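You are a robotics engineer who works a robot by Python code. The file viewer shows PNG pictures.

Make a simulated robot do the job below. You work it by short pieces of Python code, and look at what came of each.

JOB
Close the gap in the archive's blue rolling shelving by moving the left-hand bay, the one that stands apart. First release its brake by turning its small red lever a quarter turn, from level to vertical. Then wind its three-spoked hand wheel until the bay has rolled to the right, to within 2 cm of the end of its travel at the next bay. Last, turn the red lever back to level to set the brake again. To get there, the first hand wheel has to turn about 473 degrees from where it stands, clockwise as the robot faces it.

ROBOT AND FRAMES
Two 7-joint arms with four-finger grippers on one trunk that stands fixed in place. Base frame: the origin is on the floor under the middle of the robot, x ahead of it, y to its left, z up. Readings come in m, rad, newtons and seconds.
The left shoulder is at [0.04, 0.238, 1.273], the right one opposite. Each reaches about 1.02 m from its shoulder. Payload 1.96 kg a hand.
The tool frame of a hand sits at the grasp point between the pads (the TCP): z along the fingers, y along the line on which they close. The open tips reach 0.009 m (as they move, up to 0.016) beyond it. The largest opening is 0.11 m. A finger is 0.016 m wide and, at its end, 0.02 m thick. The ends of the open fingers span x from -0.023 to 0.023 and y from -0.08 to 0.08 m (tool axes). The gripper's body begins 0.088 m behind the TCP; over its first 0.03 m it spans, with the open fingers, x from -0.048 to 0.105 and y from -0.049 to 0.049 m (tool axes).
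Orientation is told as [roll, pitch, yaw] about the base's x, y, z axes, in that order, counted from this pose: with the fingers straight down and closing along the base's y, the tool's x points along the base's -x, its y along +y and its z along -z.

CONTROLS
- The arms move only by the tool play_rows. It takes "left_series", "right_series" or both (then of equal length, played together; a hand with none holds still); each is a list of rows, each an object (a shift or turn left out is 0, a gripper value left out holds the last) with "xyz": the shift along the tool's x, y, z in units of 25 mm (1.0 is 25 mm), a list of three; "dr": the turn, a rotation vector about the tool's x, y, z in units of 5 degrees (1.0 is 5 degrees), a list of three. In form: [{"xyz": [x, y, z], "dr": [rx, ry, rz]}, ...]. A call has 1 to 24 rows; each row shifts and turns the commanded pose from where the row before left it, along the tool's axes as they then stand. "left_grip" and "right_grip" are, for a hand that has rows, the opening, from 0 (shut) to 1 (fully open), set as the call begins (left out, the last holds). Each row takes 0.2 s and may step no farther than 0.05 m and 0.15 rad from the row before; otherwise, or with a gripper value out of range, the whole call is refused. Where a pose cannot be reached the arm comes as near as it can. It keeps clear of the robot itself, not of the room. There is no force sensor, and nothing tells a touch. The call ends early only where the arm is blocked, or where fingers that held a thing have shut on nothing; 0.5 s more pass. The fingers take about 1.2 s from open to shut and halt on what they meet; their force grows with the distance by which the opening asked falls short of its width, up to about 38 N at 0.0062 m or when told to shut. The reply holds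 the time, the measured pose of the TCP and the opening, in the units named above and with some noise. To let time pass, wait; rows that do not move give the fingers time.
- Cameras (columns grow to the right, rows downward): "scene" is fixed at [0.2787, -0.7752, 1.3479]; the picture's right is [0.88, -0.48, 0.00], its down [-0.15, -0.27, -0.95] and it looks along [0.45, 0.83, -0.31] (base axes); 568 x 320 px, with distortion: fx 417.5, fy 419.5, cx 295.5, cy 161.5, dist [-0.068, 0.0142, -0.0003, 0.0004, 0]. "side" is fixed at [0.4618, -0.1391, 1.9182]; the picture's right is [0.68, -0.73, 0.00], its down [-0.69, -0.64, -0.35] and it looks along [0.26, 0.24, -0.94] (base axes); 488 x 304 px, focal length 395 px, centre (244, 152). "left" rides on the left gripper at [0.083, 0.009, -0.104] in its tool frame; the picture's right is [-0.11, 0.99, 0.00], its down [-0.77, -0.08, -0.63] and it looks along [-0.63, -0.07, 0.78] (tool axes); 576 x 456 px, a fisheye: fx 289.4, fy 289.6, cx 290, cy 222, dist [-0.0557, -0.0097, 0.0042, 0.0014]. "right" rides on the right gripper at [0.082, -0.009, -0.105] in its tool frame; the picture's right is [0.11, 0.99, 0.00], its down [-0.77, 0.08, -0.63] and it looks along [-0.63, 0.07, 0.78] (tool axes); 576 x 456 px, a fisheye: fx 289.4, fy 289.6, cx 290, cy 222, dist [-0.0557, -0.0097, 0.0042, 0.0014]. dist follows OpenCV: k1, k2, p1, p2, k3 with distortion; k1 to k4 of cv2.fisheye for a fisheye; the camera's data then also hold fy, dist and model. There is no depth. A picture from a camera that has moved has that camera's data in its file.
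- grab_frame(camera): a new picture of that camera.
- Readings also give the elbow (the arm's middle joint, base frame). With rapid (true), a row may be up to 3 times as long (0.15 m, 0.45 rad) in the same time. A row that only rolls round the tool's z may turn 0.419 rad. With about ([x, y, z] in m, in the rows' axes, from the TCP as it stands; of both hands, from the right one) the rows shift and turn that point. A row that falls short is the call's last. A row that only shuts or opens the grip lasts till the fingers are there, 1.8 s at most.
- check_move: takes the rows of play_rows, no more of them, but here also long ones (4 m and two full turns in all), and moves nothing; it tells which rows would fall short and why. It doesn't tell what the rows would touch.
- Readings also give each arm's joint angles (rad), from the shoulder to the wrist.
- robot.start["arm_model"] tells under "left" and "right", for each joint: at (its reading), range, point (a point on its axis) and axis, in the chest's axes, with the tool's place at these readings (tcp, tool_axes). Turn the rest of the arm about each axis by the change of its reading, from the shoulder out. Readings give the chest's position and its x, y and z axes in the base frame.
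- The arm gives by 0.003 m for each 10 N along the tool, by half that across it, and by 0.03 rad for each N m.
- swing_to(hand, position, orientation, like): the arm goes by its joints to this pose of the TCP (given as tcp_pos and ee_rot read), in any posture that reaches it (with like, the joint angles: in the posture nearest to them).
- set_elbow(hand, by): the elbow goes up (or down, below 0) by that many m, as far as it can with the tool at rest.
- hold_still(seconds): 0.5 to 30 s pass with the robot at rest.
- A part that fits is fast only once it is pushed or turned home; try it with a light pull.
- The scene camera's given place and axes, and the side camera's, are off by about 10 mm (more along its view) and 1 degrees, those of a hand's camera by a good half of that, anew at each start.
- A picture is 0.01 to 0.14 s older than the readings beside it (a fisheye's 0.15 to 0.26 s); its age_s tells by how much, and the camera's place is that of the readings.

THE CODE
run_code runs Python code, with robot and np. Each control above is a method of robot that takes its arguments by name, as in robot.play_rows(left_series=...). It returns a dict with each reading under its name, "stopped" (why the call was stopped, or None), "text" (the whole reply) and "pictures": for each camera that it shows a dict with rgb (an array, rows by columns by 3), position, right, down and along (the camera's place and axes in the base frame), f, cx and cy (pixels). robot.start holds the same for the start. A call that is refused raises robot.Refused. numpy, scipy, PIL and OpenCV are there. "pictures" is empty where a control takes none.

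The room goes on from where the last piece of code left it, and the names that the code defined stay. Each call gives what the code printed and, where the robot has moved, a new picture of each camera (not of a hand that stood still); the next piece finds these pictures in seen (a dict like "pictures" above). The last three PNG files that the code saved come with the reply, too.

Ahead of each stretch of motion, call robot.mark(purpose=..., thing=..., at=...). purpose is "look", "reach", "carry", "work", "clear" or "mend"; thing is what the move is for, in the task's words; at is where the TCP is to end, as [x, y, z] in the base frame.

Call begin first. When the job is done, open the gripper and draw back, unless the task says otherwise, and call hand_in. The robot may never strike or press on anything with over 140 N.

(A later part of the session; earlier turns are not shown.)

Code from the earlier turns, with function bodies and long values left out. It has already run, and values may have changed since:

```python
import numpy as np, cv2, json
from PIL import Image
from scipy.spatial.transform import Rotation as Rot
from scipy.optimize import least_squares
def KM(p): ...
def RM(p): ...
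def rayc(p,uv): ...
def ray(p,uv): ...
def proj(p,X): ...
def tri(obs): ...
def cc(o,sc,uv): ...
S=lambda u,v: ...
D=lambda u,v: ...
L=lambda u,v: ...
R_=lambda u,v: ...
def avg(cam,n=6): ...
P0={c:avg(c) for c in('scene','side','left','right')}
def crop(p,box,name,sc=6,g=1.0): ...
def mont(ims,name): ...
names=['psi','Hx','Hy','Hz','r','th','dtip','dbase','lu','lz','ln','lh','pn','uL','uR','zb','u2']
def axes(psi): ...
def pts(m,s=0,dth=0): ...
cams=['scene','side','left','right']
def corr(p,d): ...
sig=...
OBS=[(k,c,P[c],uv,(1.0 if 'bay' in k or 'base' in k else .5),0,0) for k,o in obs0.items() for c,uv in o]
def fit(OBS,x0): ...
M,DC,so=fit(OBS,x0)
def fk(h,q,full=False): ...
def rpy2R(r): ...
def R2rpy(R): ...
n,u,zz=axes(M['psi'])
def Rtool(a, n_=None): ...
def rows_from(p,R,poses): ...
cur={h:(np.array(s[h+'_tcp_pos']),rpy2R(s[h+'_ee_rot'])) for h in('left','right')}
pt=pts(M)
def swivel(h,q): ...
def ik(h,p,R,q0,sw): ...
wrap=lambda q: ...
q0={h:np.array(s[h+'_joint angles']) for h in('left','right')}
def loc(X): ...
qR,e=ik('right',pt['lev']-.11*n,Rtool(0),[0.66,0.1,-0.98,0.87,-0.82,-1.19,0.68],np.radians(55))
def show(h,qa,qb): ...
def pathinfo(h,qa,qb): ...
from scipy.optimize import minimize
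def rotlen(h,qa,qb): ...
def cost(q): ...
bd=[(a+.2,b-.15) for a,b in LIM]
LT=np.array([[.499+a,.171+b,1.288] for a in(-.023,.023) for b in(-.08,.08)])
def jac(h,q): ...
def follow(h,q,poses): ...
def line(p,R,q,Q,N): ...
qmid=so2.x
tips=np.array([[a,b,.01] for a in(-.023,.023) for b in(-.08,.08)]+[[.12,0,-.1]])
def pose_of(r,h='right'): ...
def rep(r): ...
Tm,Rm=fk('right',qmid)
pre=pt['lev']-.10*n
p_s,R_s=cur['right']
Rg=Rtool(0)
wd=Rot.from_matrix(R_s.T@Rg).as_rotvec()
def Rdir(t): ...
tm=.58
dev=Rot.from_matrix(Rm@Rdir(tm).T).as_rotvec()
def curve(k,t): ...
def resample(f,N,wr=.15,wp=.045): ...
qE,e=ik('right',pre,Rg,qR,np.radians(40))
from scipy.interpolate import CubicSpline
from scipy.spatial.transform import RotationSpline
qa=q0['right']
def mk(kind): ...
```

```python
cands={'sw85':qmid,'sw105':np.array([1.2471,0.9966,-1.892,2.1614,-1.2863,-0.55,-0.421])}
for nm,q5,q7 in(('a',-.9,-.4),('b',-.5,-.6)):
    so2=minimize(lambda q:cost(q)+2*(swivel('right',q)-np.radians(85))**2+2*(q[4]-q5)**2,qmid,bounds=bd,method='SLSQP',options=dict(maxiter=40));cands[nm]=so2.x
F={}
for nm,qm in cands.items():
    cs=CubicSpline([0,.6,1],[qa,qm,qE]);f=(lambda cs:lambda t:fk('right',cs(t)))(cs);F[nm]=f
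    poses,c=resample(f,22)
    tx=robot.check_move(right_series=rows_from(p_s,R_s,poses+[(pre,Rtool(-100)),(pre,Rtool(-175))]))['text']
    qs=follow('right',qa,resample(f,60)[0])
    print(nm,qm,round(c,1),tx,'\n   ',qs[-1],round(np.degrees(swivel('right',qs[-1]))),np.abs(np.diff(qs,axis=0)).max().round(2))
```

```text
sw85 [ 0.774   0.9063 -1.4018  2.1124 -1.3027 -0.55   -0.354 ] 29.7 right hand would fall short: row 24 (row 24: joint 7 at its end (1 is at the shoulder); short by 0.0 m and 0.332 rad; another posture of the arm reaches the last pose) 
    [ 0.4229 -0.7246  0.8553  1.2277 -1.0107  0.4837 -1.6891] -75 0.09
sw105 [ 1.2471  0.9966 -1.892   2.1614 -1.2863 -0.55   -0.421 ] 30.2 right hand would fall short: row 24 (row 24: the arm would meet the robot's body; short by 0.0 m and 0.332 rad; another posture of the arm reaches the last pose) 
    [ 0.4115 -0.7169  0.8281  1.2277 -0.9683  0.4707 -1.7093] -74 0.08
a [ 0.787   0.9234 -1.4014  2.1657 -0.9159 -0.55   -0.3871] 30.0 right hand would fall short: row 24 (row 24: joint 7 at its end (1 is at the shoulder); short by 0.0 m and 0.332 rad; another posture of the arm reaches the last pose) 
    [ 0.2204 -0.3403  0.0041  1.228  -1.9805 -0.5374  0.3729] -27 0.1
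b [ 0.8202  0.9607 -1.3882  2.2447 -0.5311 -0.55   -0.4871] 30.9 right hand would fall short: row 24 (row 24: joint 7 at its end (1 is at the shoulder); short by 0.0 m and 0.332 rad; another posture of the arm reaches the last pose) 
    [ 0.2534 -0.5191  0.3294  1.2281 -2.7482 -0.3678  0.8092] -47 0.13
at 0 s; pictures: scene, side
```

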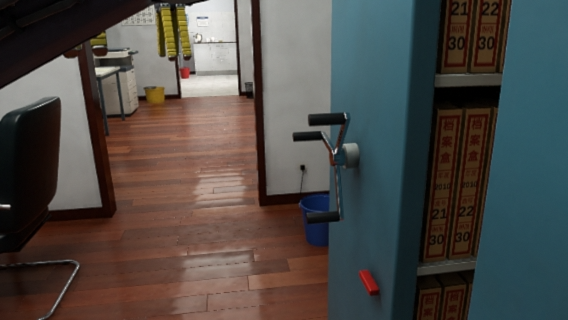

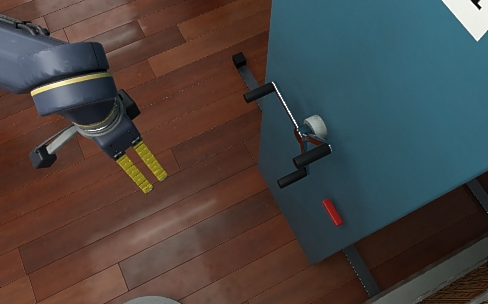

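```python
pathA,c=resample(F['a'],32)
print(min(min(np.linalg.norm(LT-x,axis=1).min() for x in T+tips@R.T) for T,R in pathA),min(min(np.linalg.norm(T+tips@R.T-pt[k],axis=1).min() for k in('Btip','Ctip')) for T,R in pathA))
cmd=(p_s,R_s)
def play(poses,grip=None,check=True):
    global cmd,last
    rows=rows_from(*cmd,poses)
    if check:
        tx=robot.check_move(right_series=rows)['text']
        if 'every row' not in tx: raise RuntimeError(tx)
    kw={} if grip is None else {'right_grip':grip}
    r=robot.play_rows(right_series=rows,**kw);rep(r);last=r;cmd=poses[-1]
    p,R=pose_of(r);d=p-cmd[0];w=Rot.from_matrix(R@cmd[1].T).as_rotvec()
    print('  err n,u,z mm',np.round(1000*np.array([d@n,d@u,d[2]]),1),'deg',np.round(np.degrees([w@n,w@u,w[2]]),2))
    return r
robot.mark(purpose='reach',thing='red brake lever',at=pre.tolist())
r=play(pathA[:14],.42);print(r['text']);print(np.degrees(swivel('right',np.array(r['right_joint angles']))))
```

```text
0.16750645845667067 0.10155893643002034
None t 3.3 [0.3862, -0.0519, 1.1259] [0.53, 1.357, -1.051] w 0.0464 [0.473, 0.721, -0.487, 2.396, -1.728, 1.066, -0.873] [0.2223, -0.5156, 0.9828]
  err n,u,z mm [-0.9  0.3  0.2] deg [0.04 0.14 0.05]
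time_s: 3.3
left_tcp_pos: [0.4989, 0.1715, 1.2973]
left_ee_rot: [0.002, 0.001, -0.065]
left_grip_width: 0.11
left_joint angles: [2.107, 0.654, -1.62, 1.864, -1.806, 2.115, -2.7]
left_elbow: [0.3602, 0.4804, 1.4604]
right_tcp_pos: [0.3862, -0.0519, 1.1259]
right_ee_rot: [0.53, 1.357, -1.051]
right_grip_width: 0.0464
right_joint angles: [0.473, 0.721, -0.487, 2.396, -1.728, 1.066, -0.873]
right_elbow: [0.2223, -0.5156, 0.9828]
right joints allow a turn about the tool's z of: [4.014, -2.094]
chest position: [-0.0011, -0.0, 1.2739]
chest axes: [[1.0, 0.0, 0.0], [0.0, 1.0, 0.0], [0.0, 0.0, 1.0]]
49.99303536802966
at 3 s; pictures: scene, right, side
```

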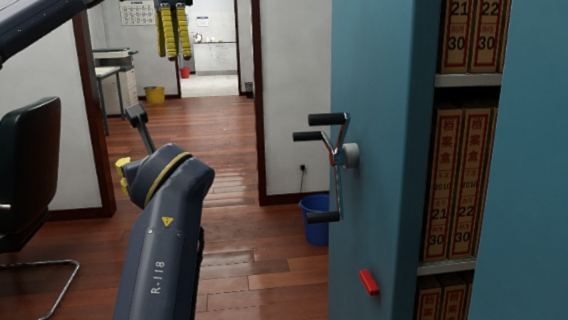

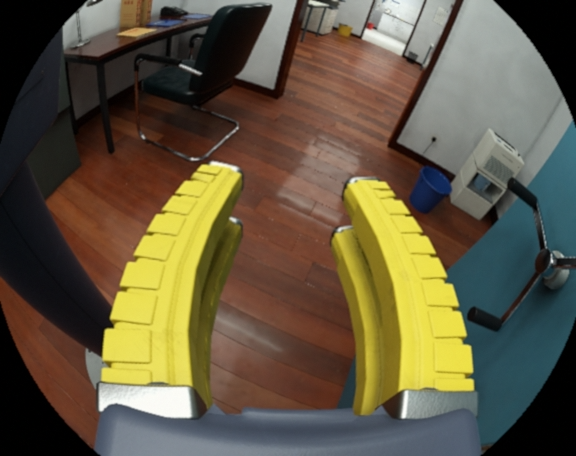

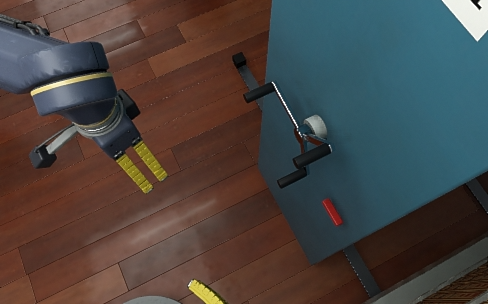

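```python
P1=avg('right',4)
qc=np.array(last['right_joint angles'])
qE2,e=ik('right',pre,Rg,qE,np.radians(45));show('right',qc,qE2)
for t in np.linspace(0,1,11):
    T,R=fk('right',qc+(qE2-qc)*t);W=T+(tips*[1,.6,1])@R.T
    print(round(t,1),[round(np.linalg.norm(W-pt[k],axis=1).min(),3) for k in('Btip','Ctip','hub')])
for i in(22,25):
    T,R=pathA[i];q,e=ik('right',T,R,cands['a'],np.radians(70));print(i,q,e);show('right',qc,q)
    print(np.degrees(swivel('right',follow('right',q,pathA[i+1:])[-1])))
```

```text
0.0 [ 0.3855 -0.0526  1.1271] loc [-0.381   0.2177  0.0808] cam [-0.3659  0.2971  0.1968] z [ 0.0198  0.9829 -0.1831] off 0.0
0.1 [ 0.4402 -0.0343  1.1394] loc [-0.3357  0.182   0.0931] cam [-0.3043  0.2782  0.1919] z [0.1187 0.9929 0.0079] off 0.052
0.2 [ 0.4991 -0.0244  1.1408] loc [-0.2835  0.1528  0.0944] cam [-0.2426  0.2641  0.1716] z [0.2551 0.9528 0.1645] off 0.097
0.3 [ 0.5592 -0.0222  1.1283] loc [-0.2277  0.1305  0.082 ] cam [-0.1859  0.2545  0.1356] z [0.4166 0.8679 0.2707] off 0.132
0.4 [ 0.6161 -0.0263  1.101 ] loc [-0.1728  0.1153  0.0547] cam [-0.1388  0.249   0.086 ] z [0.5857 0.7453 0.3185] off 0.152
0.5 [ 0.6653 -0.0356  1.0601] loc [-0.1233  0.1075  0.0137] cam [-0.1054  0.2471  0.0267] z [0.7431 0.5932 0.3097] off 0.157
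0.6 [ 0.7029 -0.0489  1.0088] loc [-0.0834  0.1073 -0.0375] cam [-0.0876  0.2487 -0.037 ] z [0.8711 0.4192 0.2557] off 0.146
0.7 [ 0.7264 -0.0652  0.9522] loc [-0.0558  0.1147 -0.0941] cam [-0.0855  0.2529 -0.0997] z [0.9571 0.2309 0.1752] off 0.121
0.8 [ 0.7348 -0.0834  0.896 ] loc [-0.0418  0.1291 -0.1503] cam [-0.0975  0.2589 -0.1564] z [0.9952 0.036  0.0912] off 0.085
0.9 [ 0.7291 -0.1021  0.8461] loc [-0.0408  0.1486 -0.2003] cam [-0.1205  0.2654 -0.2036] z [ 0.9873 -0.1567  0.0265] off 0.043
1.0 [ 0.7119 -0.1197  0.807 ] loc [-0.051   0.1709 -0.2393] cam [-0.151   0.2709 -0.2393] z [ 0.9416 -0.3366  0.    ] off 0.0
0.0 [np.float64(0.292), np.float64(0.356), np.float64(0.393)]
0.1 [np.float64(0.232), np.float64(0.315), np.float64(0.342)]
0.2 [np.float64(0.171), np.float64(0.27), np.float64(0.287)]
0.3 [np.float64(0.117), np.float64(0.22), np.float64(0.228)]
0.4 [np.float64(0.095), np.float64(0.165), np.float64(0.172)]
0.5 [np.float64(0.079), np.float64(0.107), np.float64(0.138)]
0.6 [np.float64(0.102), np.float64(0.053), np.float64(0.137)]
0.7 [np.float64(0.161), np.float64(0.042), np.float64(0.123)]
0.8 [np.float64(0.217), np.float64(0.061), np.float64(0.153)]
0.9 [np.float64(0.27), np.float64(0.08), np.float64(0.2)]
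1.0 [np.float64(0.312), np.float64(0.115), np.float64(0.245)]
22 [ 0.472   0.8061 -1.0241  2.0955 -0.7829 -0.4612 -0.6039] 4.830861430168999e-16
0.0 [ 0.3855 -0.0526  1.1271] loc [-0.381   0.2177  0.0808] cam [-0.3659  0.2971  0.1968] z [ 0.0198  0.9829 -0.1831] off 0.0
0.1 [ 0.3949 -0.0444  1.1329] loc [-0.3749  0.2067  0.0866] cam [-0.3516  0.2947  0.1949] z [ 0.0348  0.9955 -0.0877] off 0.014
0.2 [ 0.4078 -0.0389  1.1367] loc [-0.3646  0.1973  0.0903] cam [-0.3348  0.293   0.1901] z [0.0693 0.9976 0.0022] off 0.026
0.3 [ 0.424  -0.0363  1.1373] loc [-0.3502  0.1894  0.091 ] cam [-0.316   0.2922  0.1818] z [0.1234 0.989  0.082 ] off 0.037
0.4 [ 0.4433 -0.0368  1.1338] loc [-0.3319  0.1833  0.0875] cam [-0.2957  0.2925  0.1697] z [0.1956 0.9696 0.1469] off 0.046
0.5 [ 0.4649 -0.0403  1.1255] loc [-0.3104  0.1793  0.0792] cam [-0.2747  0.2942  0.1535] z [0.2832 0.9394 0.1932] off 0.052
0.6 [ 0.4879 -0.047   1.1117] loc [-0.2864  0.1779  0.0653] cam [-0.2539  0.2976  0.1332] z [0.3821 0.8981 0.2176] off 0.053
0.7 [ 0.5112 -0.057   1.0921] loc [-0.2612  0.1795  0.0457] cam [-0.2341  0.303   0.1091] z [0.4871 0.8455 0.2187] off 0.049
0.8 [ 0.5333 -0.0706  1.0668] loc [-0.2358  0.1848  0.0204] cam [-0.2162  0.3108  0.0817] z [0.5927 0.7812 0.1962] off 0.04
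0.9 [ 0.5531 -0.0877  1.0362] loc [-0.2114  0.1943 -0.0101] cam [-0.2008  0.3211  0.0516] z [0.693  0.7048 0.1517] off 0.023
1.0 [ 0.5692 -0.1085  1.0012] loc [-0.1892  0.2085 -0.0451] cam [-0.1886  0.3341  0.0197] z [0.7825 0.6164 0.0884] off 0.0
6.184814323460253
25 [ 0.543   0.6859 -1.1907  1.8762 -0.8442 -0.9139 -0.0544] 1.7313992918719211e-16
0.0 [ 0.3855 -0.0526  1.1271] loc [-0.381   0.2177  0.0808] cam [-0.3659  0.2971  0.1968] z [ 0.0198  0.9829 -0.1831] off 0.0
0.1 [ 0.4082 -0.0398  1.1335] loc [-0.3639  0.198   0.0872] cam [-0.3384  0.2879  0.1933] z [ 0.0648  0.9959 -0.063 ] off 0.025
0.2 [ 0.4344 -0.0314  1.1358] loc [-0.3421  0.1812  0.0895] cam [-0.3088  0.2809  0.1841] z [0.1331 0.9901 0.0454] off 0.047
0.3 [ 0.4635 -0.0275  1.1325] loc [-0.316   0.1678  0.0862] cam [-0.2783  0.2764  0.1686] z [0.2231 0.9653 0.1354] off 0.065
0.4 [ 0.4946 -0.0284  1.1226] loc [-0.2864  0.1582  0.0763] cam [-0.2483  0.2748  0.1466] z [0.3303 0.922  0.2019] off 0.078
0.5 [ 0.5261 -0.0342  1.1056] loc [-0.2548  0.153   0.0593] cam [-0.2202  0.2767  0.1186] z [0.4485 0.8605 0.2415] off 0.085
0.6 [ 0.5564 -0.0449  1.0816] loc [-0.2227  0.1529  0.0353] cam [-0.1956  0.2824  0.0854] z [0.5701 0.7814 0.2539] off 0.084
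0.7 [ 0.5836 -0.0606  1.0514] loc [-0.1918  0.1585  0.0051] cam [-0.1757  0.2921  0.0485] z [0.687  0.6854 0.2413] off 0.075
0.8 [ 0.6061 -0.0812  1.0162] loc [-0.1636  0.1703 -0.0301] cam [-0.1615  0.306   0.0096] z [0.7919 0.5738 0.2091] off 0.057
0.9 [ 0.6226 -0.1063  0.9781] loc [-0.1396  0.1884 -0.0682] cam [-0.1534  0.3237 -0.0292] z [0.8785 0.4486 0.1645] off 0.032
1.0 [ 0.6323 -0.1355  0.9393] loc [-0.1207  0.2127 -0.107 ] cam [-0.1514  0.3445 -0.0662] z [0.9426 0.313  0.1167] off 0.0
30.051952282356346
at 3 s; pictures: none, as the robot has not moved
```

```python
T2,R2=pathA[25];T2=T2-.035*n+.005*u
q2,e=ik('right',T2,R2,[0.543,0.6859,-1.1907,1.8762,-0.8442,-0.9139,-0.0544],np.radians(72));print(q2,e,pathinfo('right',qc,q2)[1:])
robot.mark(purpose='reach',thing='red brake lever',at=pre.tolist())
r=robot.swing_to(hand='right',position=T2.tolist(),orientation=R2rpy(R2).tolist(),like=q2.tolist());rep(r);last=r
cmd=(T2,R2)
P2=avg('right',2)
if r['stopped'] is None and np.abs(np.array(r['right_joint angles'])-q2).max()<.6:
    r=play(line(*cmd,pre,Rg,9))
```

```text
[ 0.5374  0.7104 -1.2618  1.9576 -0.8179 -1.0213 -0.0454] 4.2431461212762427e-16 (np.float64(0.08486970305069444), np.float64(0.36119823442626275))
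None t 7.0 [0.5997, -0.1292, 0.9394] [-1.71, 0.555, 1.819] w 0.0464 [0.497, 0.702, -1.206, 1.962, -0.833, -0.977, -0.087] [0.2211, -0.5015, 0.9626]
None t 9.3 [0.7127, -0.1199, 0.8069] [-1.574, -0.001, 1.227] w 0.0464 [0.417, 0.105, -0.843, 1.229, -0.908, -1.269, 0.49] [0.2392, -0.2603, 0.8798]
  err n,u,z mm [ 0.8 -0.  -0.1] deg [ 0.06  0.18 -0.03]
at 9 s; pictures: scene, right, side
```

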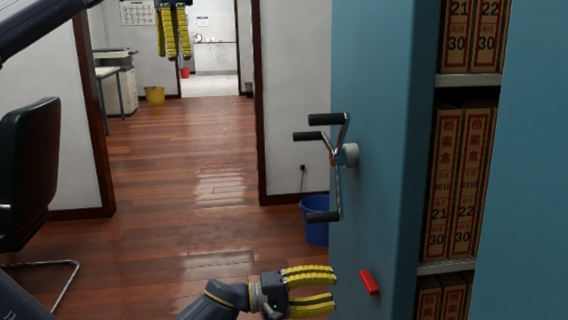

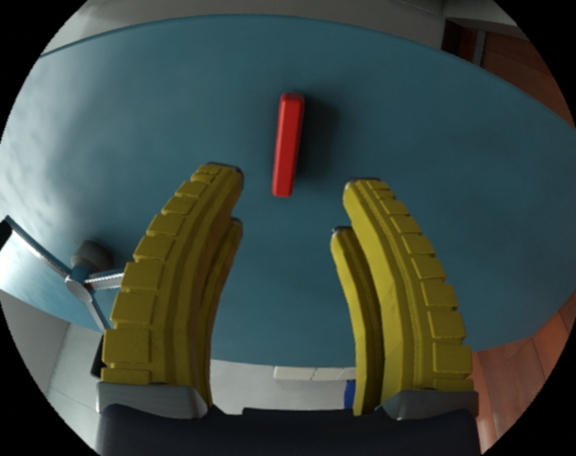

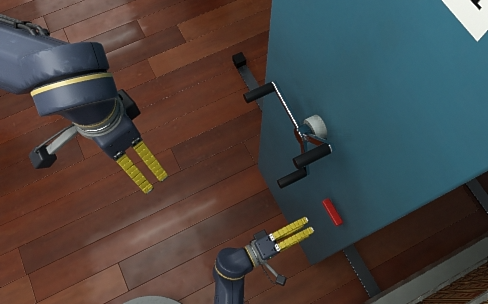

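```python
P3={c:avg(c,5) for c in('scene','side','right')}
pose3=pose_of(last)
crop(P3['right'],(240,80,340,210),'a.png',8,.6)
crop(P2,(0,0,576,456),'b.png',2,.7)
crop(P1,(456,160,576,340),'c.png',6,.7)
for k in('levL','levR'): print(k,proj(corr(P3['right'],DC['right']),pt[k]))
```

```text
levL [287.3525 183.4941]
levR [298.1064  92.0583]
at 9 s; pictures: a.png, b.png, c.png
```

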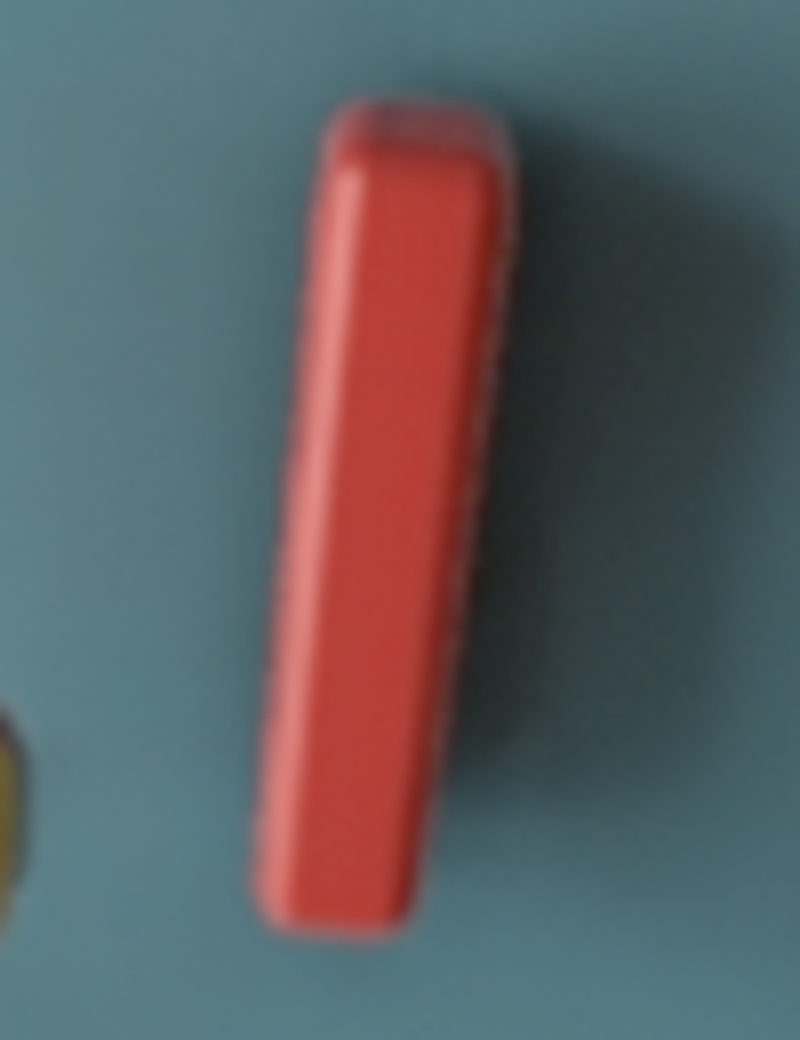

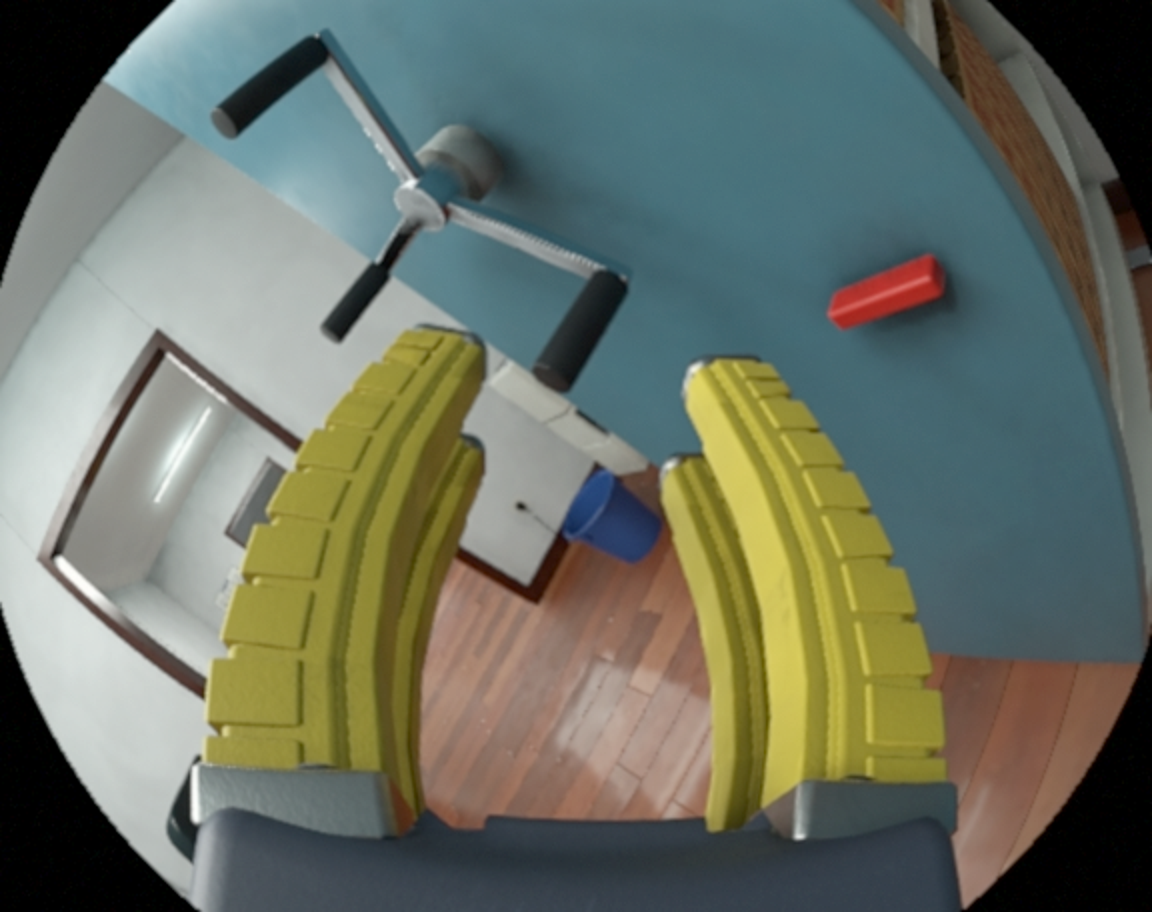

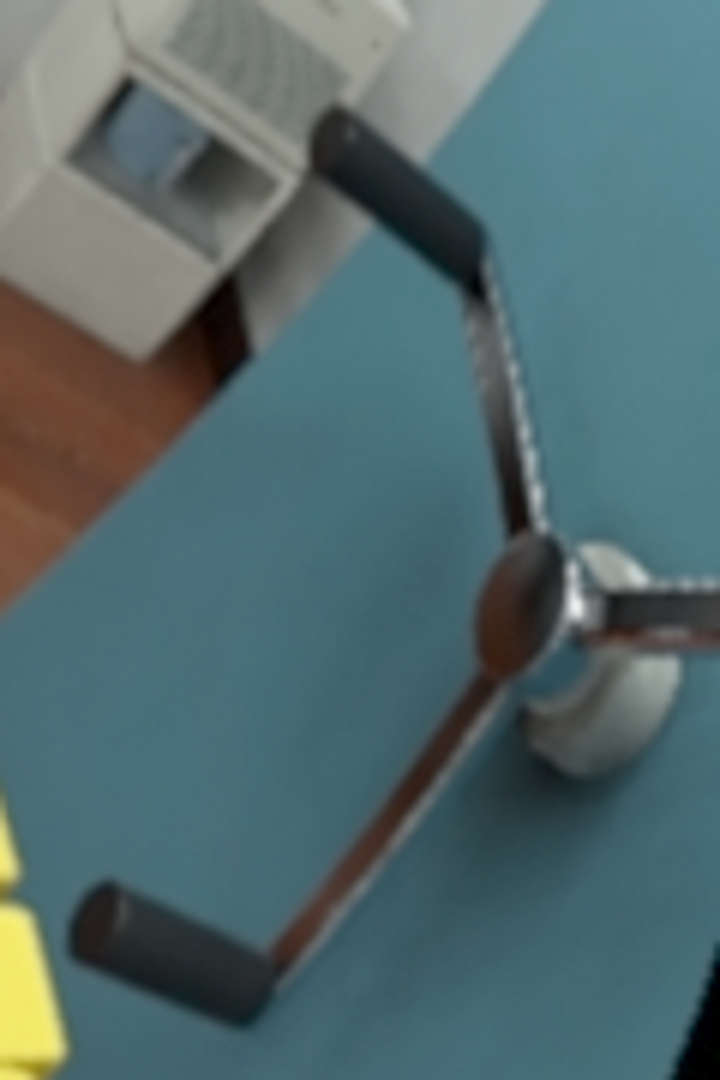

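```python
mont([crop(P2,(98,45,128,75),None,10,.6),crop(P2,(152,150,182,180),None,10,.6),crop(P2,(260,173,290,203),None,10,.6),crop(P2,(195,88,225,118),None,10,.6),crop(P3['right'],(63,274,93,304),None,10,.6)],'a.png')
mont([crop(P3['scene'],(300,255,390,320),None,8,.6),crop(P3['side'],(270,190,350,255),None,8,.6)],'b.png')
crop(P3['right'],(190,150,400,260),'c.png',6,.6)
```

```text
at 9 s; pictures: a.png, b.png, c.png
```

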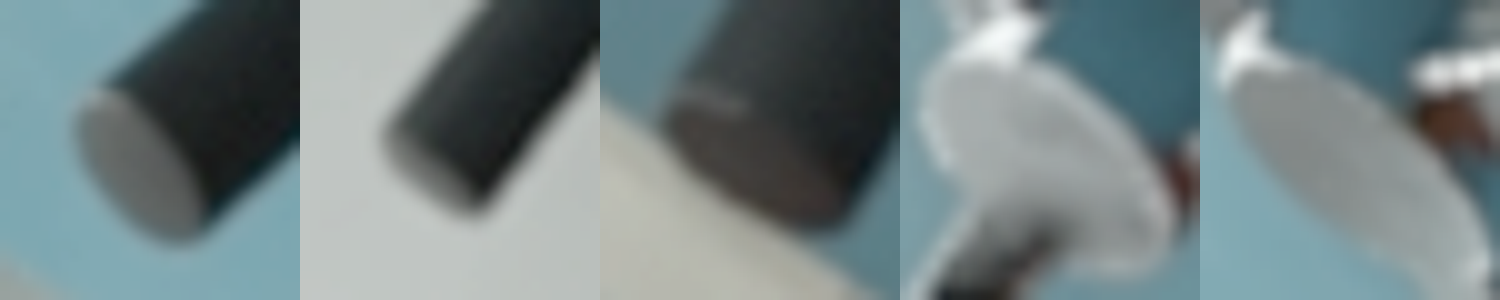

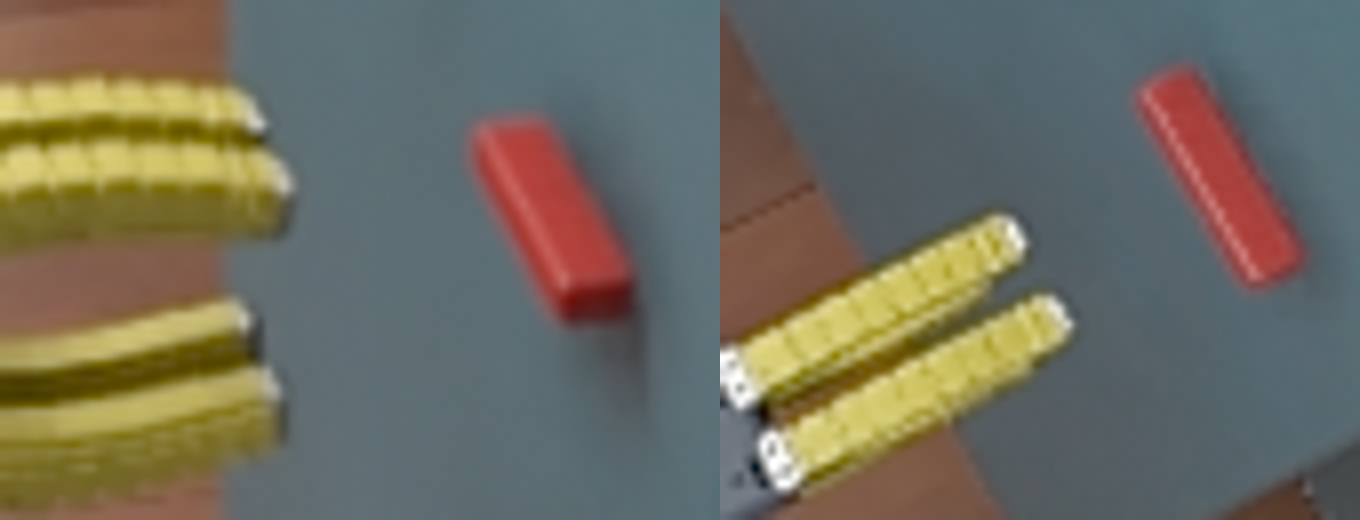

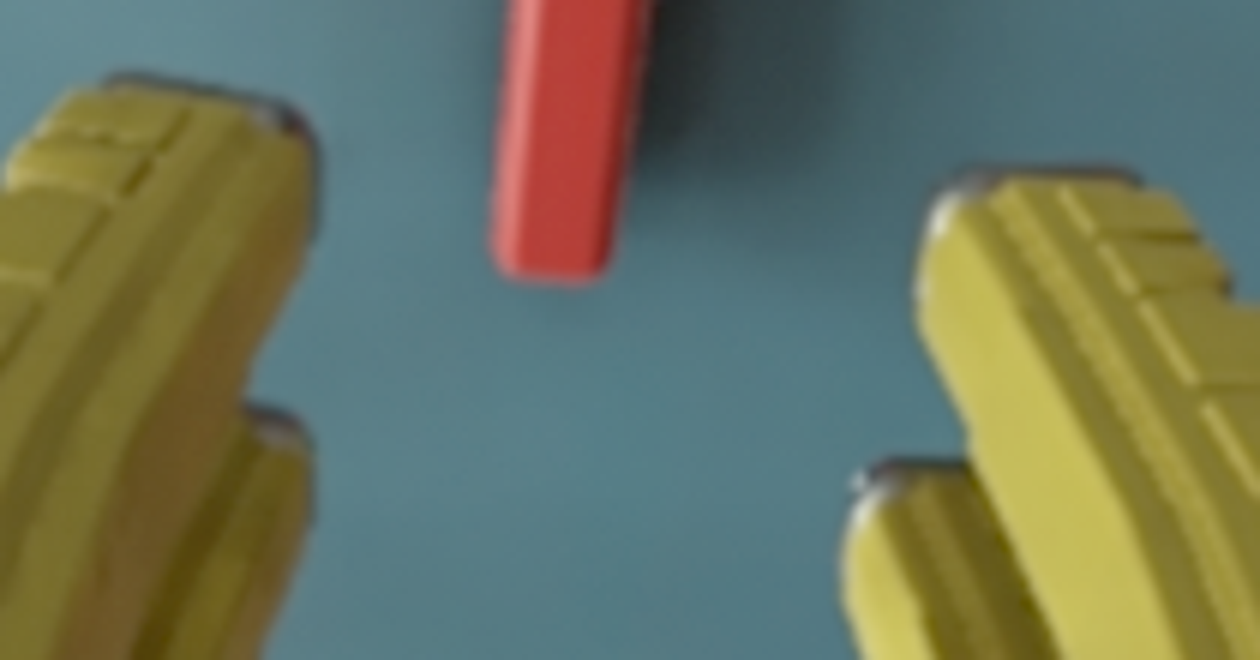

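```python
from scipy import ndimage as ndi
ANG=np.radians(np.arange(0,360,15));DIRS=np.stack([np.cos(ANG),np.sin(ANG)],1)
def redcontour(p,uv,hw=70):
    x0_,y0_=max(0,int(uv[0])-hw),max(0,int(uv[1])-hw);a=p['rgb'][y0_:int(uv[1])+hw,x0_:int(uv[0])+hw].astype(np.float32)
    g=cv2.resize(a[...,0]-a[...,1],None,fx=6,fy=6,interpolation=cv2.INTER_CUBIC)
    cy_,cx_=int((uv[1]-y0_)*6),int((uv[0]-x0_)*6)
    lab,_=ndi.label(g>25);ids=lab[max(0,cy_-30):cy_+30,max(0,cx_-30):cx_+30];i=np.bincount(ids[ids>0]).argmax();mk_=lab==i
    hi=np.median(g[ndi.binary_erosion(mk_,iterations=8)]);lo=np.median(g[ndi.binary_dilation(mk_,iterations=24)&~ndi.binary_dilation(mk_,iterations=14)])
    mk_=(g>lo+.45*(hi-lo))&ndi.binary_dilation(mk_,iterations=10)
    ys,xs=np.nonzero(mk_);return np.stack([(xs+.5)/6+x0_,(ys+.5)/6+y0_],1)
def projN(p,X):
    c=(np.atleast_2d(X)-p['position'])@RM(p);m=p.get('model')
    if m=='fisheye':
        r=np.hypot(c[:,0],c[:,1]);t=np.arctan2(r,c[:,2]);k=p['dist'];td=t*(1+k[0]*t**2+k[1]*t**4+k[2]*t**6+k[3]*t**8);x,y=td*c[:,0]/r,td*c[:,1]/r
    else:
        x,y=c[:,0]/c[:,2],c[:,1]/c[:,2]
        if m=='radial':
            k1,k2,p1,p2,k3=p['dist'];r2=x*x+y*y;g=1+k1*r2+k2*r2**2;x,y=x*g+2*p1*x*y+p2*(r2+2*x*x),y*g+p1*(r2+2*y*y)+2*p2*x*y
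    return np.stack([p['cx']+p['f']*x,p['cy']+p.get('fy',p['f'])*y],1)
SPH=np.array([[a,b,c] for a in(0,.5,1) for b in(0,.5,1) for c in(0,.5,1) if max(a,b,c)==1]);SPH/=np.linalg.norm(SPH,axis=1)[:,None]
def boxpts(c,psi,h,ang=0,rr=.003):
    n_,u_,z_=axes(psi);A=np.stack([n_,np.cos(ang)*u_+np.sin(ang)*z_,-np.sin(ang)*u_+np.cos(ang)*z_])
    B=np.concatenate([(np.array(h)-rr+rr*SPH)*[a,b,d] for a in(1,-1) for b in(1,-1) for d in(1,-1)]);return c+B@A
SIL=[]
for c,p in(('scene',P0['scene']),('side',P0['side']),('left',P0['left']),('right',P0['right']),('right',P2),('right',P3['right'])):
    ct=redcontour(p,proj(corr(p,DC[c]),pt['lev']));SIL.append((c,p,(ct@DIRS.T).max(0)))
PO=[o for o in OBS if not o[0].startswith('lev')]
for k,p,uv,w in(('Btip',P2,(98+14.1,45+16.7),.6),('Atip',P2,(152+13.2,150+17.4),.6),('Ctip',P2,(260+15.4,173+16.8),.7),('hub',P2,(195+14.4,88+16.7),.7),('hub',P3['right'],(63+15.6,274+17.7),1.2),
   ('Atip',P1,cc((456,160),6,(335,140)),.8),('Ctip',P1,cc((456,160),6,(98,922)),.8),('hub',P1,cc((456,160),6,(520,607)),.8)):
    PO.append((k,'right',p,uv,w,0,0))
FO=[('scene',P3['scene'],pose3,sx,sy,cc((300,255),8,uv),.8) for sx,sy,uv in((-1,-1,(260,118)),(1,-1,(288,193)),(-1,1,(250,335)),(1,1,(277,405)))]+[('side',P3['side'],pose3,sx,-1,cc((270,190),8,uv),.6) for sx,uv in((-1,(302,234)),(1,(349,314)))]
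HO=[(x,sy,cc((190,150),6,uv)) for x,sy,uv in((.022,-1,(305,110)),(.022,1,(945,180)),(-.008,-1,(303,418)),(-.008,1,(868,468)))]
EO=[]
names2=names+['ld','lt','yf','zf','yi','zi']
def fit2(m0,d0):
    K=len(names2)
    def un(v): return dict(zip(names2,v)),{c:v[K+6*i:K+6*i+6] for i,c in enumerate(cams)}
    def res(v,parts=False):
        m,d=un(v);o=pts(m);n_,u_,z_=axes(m['psi'])
        r1=[(projN(corr(p,d[c]),o[k])[0]-uv)/w for k,c,p,uv,w,_,_ in PO]
        B=boxpts(o['lev'],m['psi'],[m['ld'],m['lh'],m['lt']])
        r2=[((projN(corr(p,d[c]),B)@DIRS.T).max(0)-sp)/1.2 for c,p,sp in SIL]
        r3=[(projN(corr(p,d[c]),ps[0]+ps[1]@[sx*.015,sy*m['yf'],m['zf']])[0]-uv)/w for c,p,ps,sx,sy,uv,w in FO]
        r3+=[(projN(corr(P3['right'],d['right']),pose3[0]+pose3[1]@[x,sy*m['yi'],m['zi']])[0]-uv)/1.5 for x,sy,uv in HO]
        r4=[np.zeros(1)]
        for c,p,q,rc in EO:
            pc=corr(p,d[c]);X=o['hub']+m[q]*u_+m['pn']*n_;nn=np.cross(X-pc['position'],z_);nn/=np.linalg.norm(nn);r4.append((rc@RM(pc).T)@nn*p['f']/1.5)
        r5=[d[c]/sig[c] for c in cams]+[np.array([(m['zf']-.013)/.003,(m['zi']-.010)/.003])]
        R=[np.concatenate(a) for a in(r1,r2,r3,r4,r5)]
        return R if parts else np.concatenate(R)
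    so=least_squares(res,[m0[k] for k in names2]+list(np.concatenate([d0[c] for c in cams])),x_scale=.01,loss='soft_l1',f_scale=1.5)
    m,d=un(so.x);sd=np.sqrt(np.diag(np.linalg.inv(so.jac.T@so.jac)))
    print([round(float(np.sqrt(np.mean(a**2))),2) for a in res(so.x,True)]);print({k:(round(a,4),round(b,4)) for k,a,b in zip(names2,so.x.tolist(),sd.tolist())});print(d);return m,d
M2,DC2=fit2(dict(M,ld=.011,lt=.007,yf=.033,zf=.013,yi=.024,zi=.01),DC);print(pts(M2)['lev'])
def overlay(p,c,m,d,s_=0,dth=0,sc=2,g=.7):
    im=np.array(crop(p,(0,0,p['rgb'].shape[1],p['rgb'].shape[0]),None,sc,g));pc=corr(p,d[c]);o=pts(m,s_,dth);n_,u_,z_=axes(m['psi'])
    X=list(o.values())+[o[k]+z_*h for k in('bayBL','bayBR','bay2BL') for h in np.arange(.1,1.9,.05)]
    X=np.array([x for x in X if (x-pc['position'])@pc['along']>(.05 if c in('left','right') else .6*np.linalg.norm(x-pc['position']))])
    for q in projN(pc,X): cv2.circle(im,(int(q[0]*sc),int(q[1]*sc)),2,(255,0,255),-1)
    return Image.fromarray(im)
overlay(P3['right'],'right',M2,DC2).save('a.png');overlay(P0['right'],'right',M2,DC2).save('b.png');overlay(P0['scene'],'scene',M2,DC2).save('c.png')
```

```text
[0.7, 0.4, 0.55, 0.0, 0.84]
{'psi': (-0.3477, 0.004), 'Hx': (0.8162, 0.0011), 'Hy': (0.0263, 0.0009), 'Hz': (1.0459, 0.0008), 'r': (0.1387, 0.0005), 'th': (0.9298, 0.0034), 'dtip': (-0.0687, 0.0007), 'dbase': (0.0077, 0.0011), 'lu': (0.1692, 0.0009), 'lz': (-0.2358, 0.0007), 'ln': (0.048, 0.0011), 'lh': (0.0385, 0.0004), 'pn': (0.0673, 0.0063), 'uL': (-0.2644, 0.0072), 'uR': (0.2664, 0.0037), 'zb': (0.0293, 0.0169), 'u2': (0.5146, 0.0058), 'ld': (0.0107, 0.0005), 'lt': (0.0073, 0.0003), 'yf': (0.0346, 0.0012), 'zf': (0.0164, 0.0011), 'yi': (0.0243, 0.0005), 'zi': (0.0131, 0.0013)}
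{'scene': array([ 0.0016, -0.0043,  0.0162,  0.0001,  0.0028,  0.0088]), 'side': array([-0.0032, -0.0047,  0.0181,  0.0034, -0.0041, -0.0048]), 'left': array([0.0009, 0.0001, 0.0015, 0.001 , 0.0033, 0.0084]), 'right': array([-0.0003, -0.0058,  0.0042, -0.004 , -0.0015, -0.0062])}
[ 0.8037 -0.1491  0.8102]
at 9 s; pictures: a.png, b.png, c.png
```

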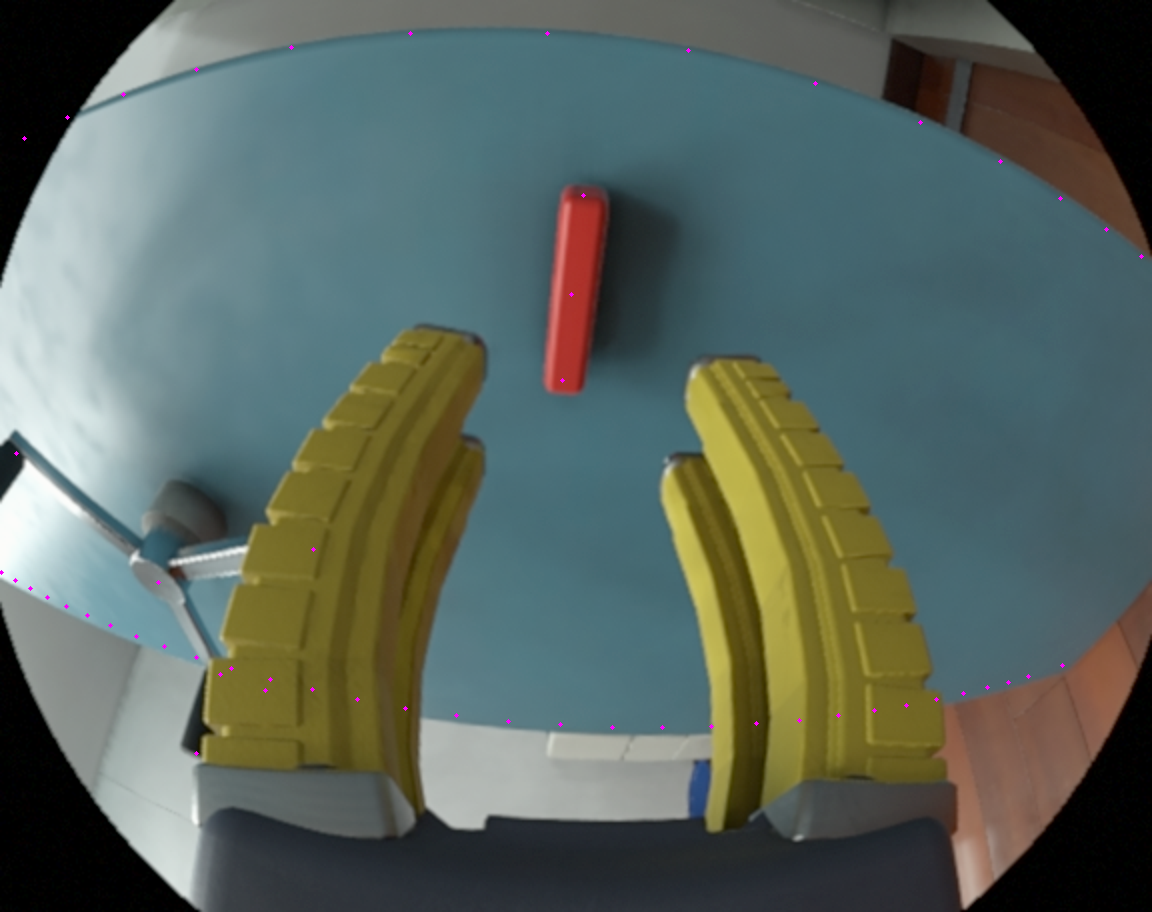

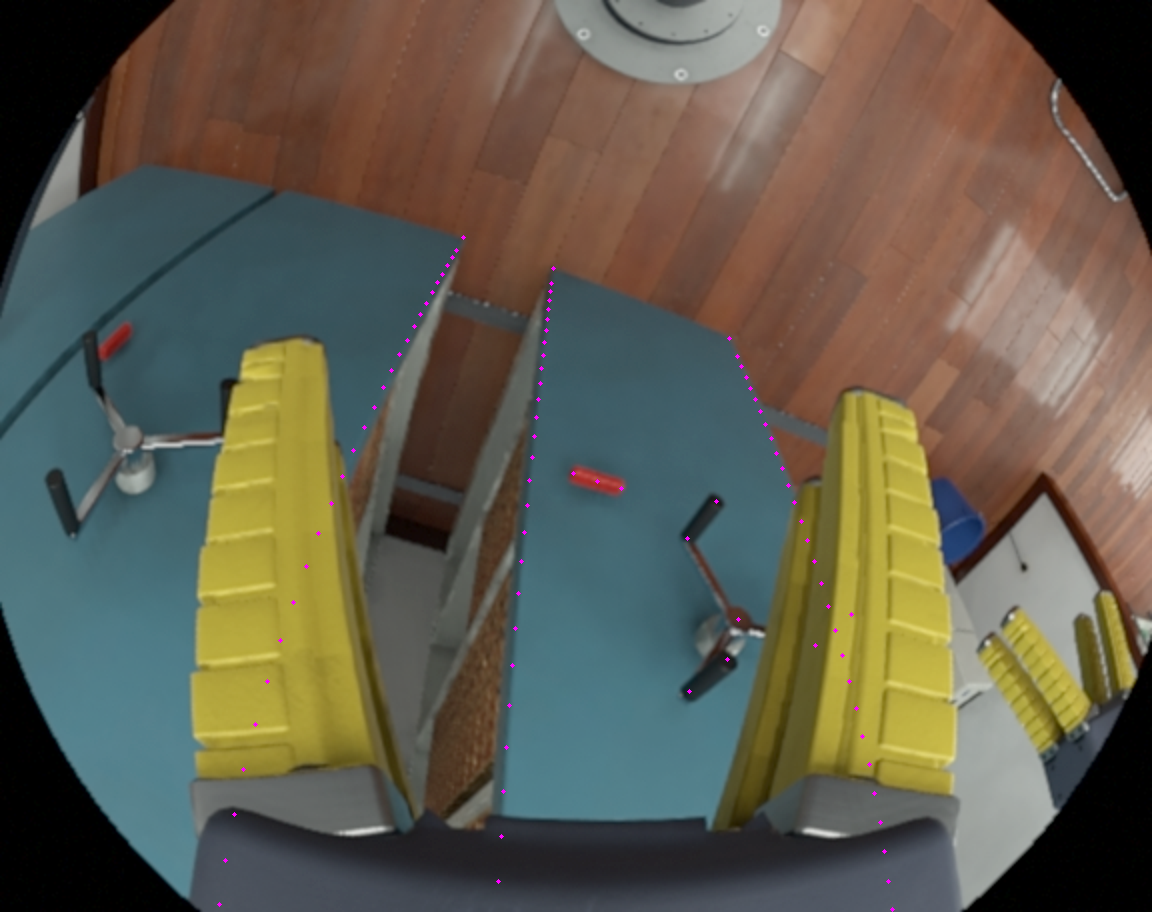

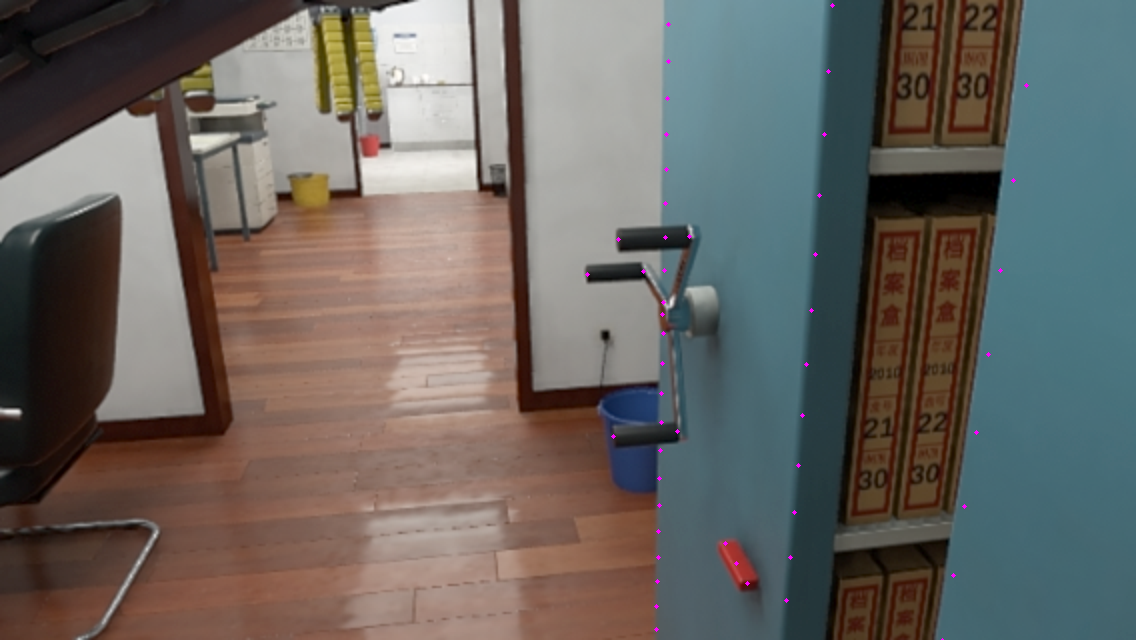

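```python
def edgeobs(c,p,q,m,d,s_=0,rng=6):
    pc=corr(p,d[c]);n_,u_,z_=axes(m['psi']);H=np.array([m['Hx'],m['Hy'],m['Hz']]);a=p['rgb'].astype(float)
    sgn=1 if q in('uL','u2') else -1;out=[]
    for h in np.arange(.1,1.8,.04):
        X=H+(m[q]+s_)*u_+m['pn']*n_;X[2]=h
        if (X-pc['position'])@pc['along']<.55*np.linalg.norm(X-pc['position']): continue
        A,B,C=projN(pc,[X,X+[0,0,.01],X+sgn*.01*u_]);t=(B-A)/np.linalg.norm(B-A);nn=np.array([-t[1],t[0]]);nn*=np.sign(nn@(C-A))
        if not(8<A[0]<a.shape[1]-8 and 8<A[1]<a.shape[0]-8): continue
        ss=np.arange(-rng,rng+.01,.25);Q=A+ss[:,None]*nn
        col=np.stack([ndi.map_coordinates(a[...,k],[Q[:,1]-.5,Q[:,0]-.5],order=1) for k in range(3)],1)
        bl=(col[:,2]-col[:,0])/(col.sum(1)+10)
        if bl[-4:].mean()<.1 or bl[:4].mean()>.04 or (col[:4,1]-col[:4,2]).mean()>25: continue
        v=col[-4:].mean(0)-col[:4].mean(0);g=(col-col[:4].mean(0))@v/(v@v);i=np.nonzero(g<.5)[0].max()
        if i>=len(ss)-1: continue
        s0=ss[i]+.25*(.5-g[i])/(g[i+1]-g[i]);out.append(A+s0*nn)
    return out
EO=[]
for c,p,qs in(('scene',P0['scene'],('uL','u2')),('side',P0['side'],('uL','uR')),('left',P0['left'],('uL','uR')),('right',P0['right'],('uL',)),('right',P2,('uL',)),('right',P3['right'],('uL','uR'))):
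    for q in qs:
        e=edgeobs(c,p,q,M2,DC2);print(c,q,len(e))
        if len(e)>2: EO.append((c,p,q,np.array([rayc(p,x) for x in e])))
M2,DC2=fit2(M2,DC2);print(pts(M2)['lev'],M2['u2']-M2['uR'])
def onplane(p,c,uv,dn,m=None):
    m=m or M2;n_,u_,z_=axes(m['psi']);H=np.array([m['Hx'],m['Hy'],m['Hz']]);o,d=ray(corr(p,DC2[c]),uv);X=o+d*((H+dn*n_-o)@n_)/(d@n_);return np.array([(X-H)@u_,(X-H)[2]])
print('hub2',onplane(P0['right'],'right',(63.5,219.5),0),'lever2',onplane(P0['right'],'right',(57.5,171.5),M2['ln']))
for uv in((463/2,237/2),(279/2,191/2),(273/2,190/2),(143/2,166/2),(553/2,268/2),(730/2,338/2)): print(onplane(P0['right'],'right',uv,M2['pn']))
crop(P0['right'],(0,70,160,230),'a.png',6,.6)
```

```text
scene uL 11
scene u2 5
side uL 23
side uR 26
left uL 25
left uR 19
right uL 13
right uL 18
right uL 19
right uR 10
[0.74, 0.41, 0.58, 0.44, 0.86]
{'psi': (-0.3461, 0.0031), 'Hx': (0.816, 0.001), 'Hy': (0.0263, 0.0008), 'Hz': (1.0453, 0.0007), 'r': (0.1386, 0.0005), 'th': (0.9284, 0.0031), 'dtip': (-0.0687, 0.0007), 'dbase': (0.0075, 0.0011), 'lu': (0.1689, 0.0008), 'lz': (-0.2353, 0.0006), 'ln': (0.0471, 0.0009), 'lh': (0.0382, 0.0004), 'pn': (0.0617, 0.0013), 'uL': (-0.266, 0.0022), 'uR': (0.2669, 0.0011), 'zb': (0.0348, 0.0072), 'u2': (0.5119, 0.0034), 'ld': (0.0107, 0.0005), 'lt': (0.0072, 0.0003), 'yf': (0.0345, 0.0012), 'zf': (0.0157, 0.001), 'yi': (0.0239, 0.0005), 'zi': (0.0121, 0.0011)}
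{'scene': array([ 0.0031, -0.0036,  0.0181,  0.0003,  0.0012,  0.0105]), 'side': array([-0.0005, -0.0042,  0.019 ,  0.0035, -0.0071, -0.0049]), 'left': array([-0.0003,  0.    ,  0.0005,  0.0018,  0.0055,  0.01  ]), 'right': array([-0.0002, -0.0051,  0.0053, -0.0023, -0.0013, -0.0058])}
[ 0.8031 -0.1486  0.81  ] 0.245013845652296
hub2 [0.775  0.0076] lever2 [ 0.9651 -0.1922]
[ 0.5167 -1.0107]
[ 1.0461 -0.9756]
[ 1.0645 -0.9729]
[ 1.5706 -0.963 ]
[ 0.2696 -1.0078]
[-0.2603 -1.012 ]
at 9 s; pictures: a.png
```

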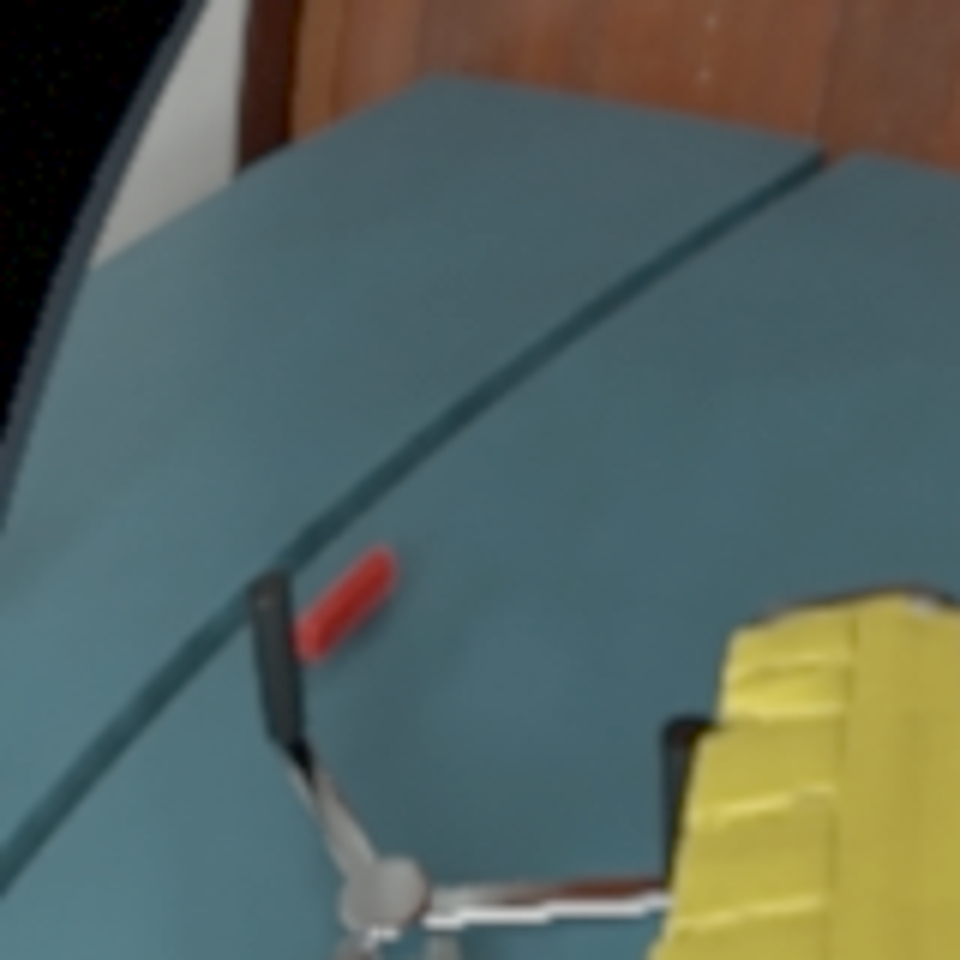

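```python
n2,u2_,_=axes(M2['psi']);H2=np.array([M2['Hx'],M2['Hy'],M2['Hz']])
S2=[('right',P0['right'],redcontour(P0['right'],(57.5,171.5),20)),('left',P0['left'],redcontour(P0['left'],(9,193),20))]
for c,p,ct in S2:
    sp=(ct@DIRS.T).max(0)
    f=lambda v:(projN(corr(p,DC2[c]),boxpts(H2+v[0]*u2_+v[1]*zz+M2['ln']*n2,M2['psi'],[M2['ld'],M2['lh'],M2['lt']],v[2]))@DIRS.T).max(0)-sp
    so=least_squares(f,[.96,-.2,1.5]);print(c,so.x,np.degrees(so.x[2]),np.sqrt(np.mean(so.fun**2)))
X,rr=tri([(corr(p,DC2[c]),ct.mean(0)) for c,p,ct in S2]);print((X-H2)@n2,(X-H2)@u2_,(X-H2)[2],rr)
for dn in(0,.005,.01,.015): print(dn,onplane(P0['right'],'right',(384/6,70+895/6),dn),onplane(P0['right'],'right',S2[0][2].mean(0),M2['ln']+dn))
mont([crop(P0['right'],(15,150,125,275),None,7,.6),crop(P0['left'],(0,160,60,285),None,7,.6)],'a.png')
```

```text
right [ 0.9686 -0.1959  1.5102] 86.52996693831757 0.24064104472920586
left [ 0.9694 -0.2028  1.5451] 88.52862447791665 0.19931924034302292
0.05200960777758712 0.9750911556953916 -0.20403235816080734 [array([ 0.3, -0.8]), array([-0.1,  0.6])]
0 [0.7744 0.0061] [ 0.9681 -0.1949]
0.005 [0.7782 0.0021] [ 0.9734 -0.2004]
0.01 [ 0.782  -0.0019] [ 0.9787 -0.206 ]
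0.015 [ 0.7858 -0.0059] [ 0.9841 -0.2115]
at 9 s; pictures: a.png
```

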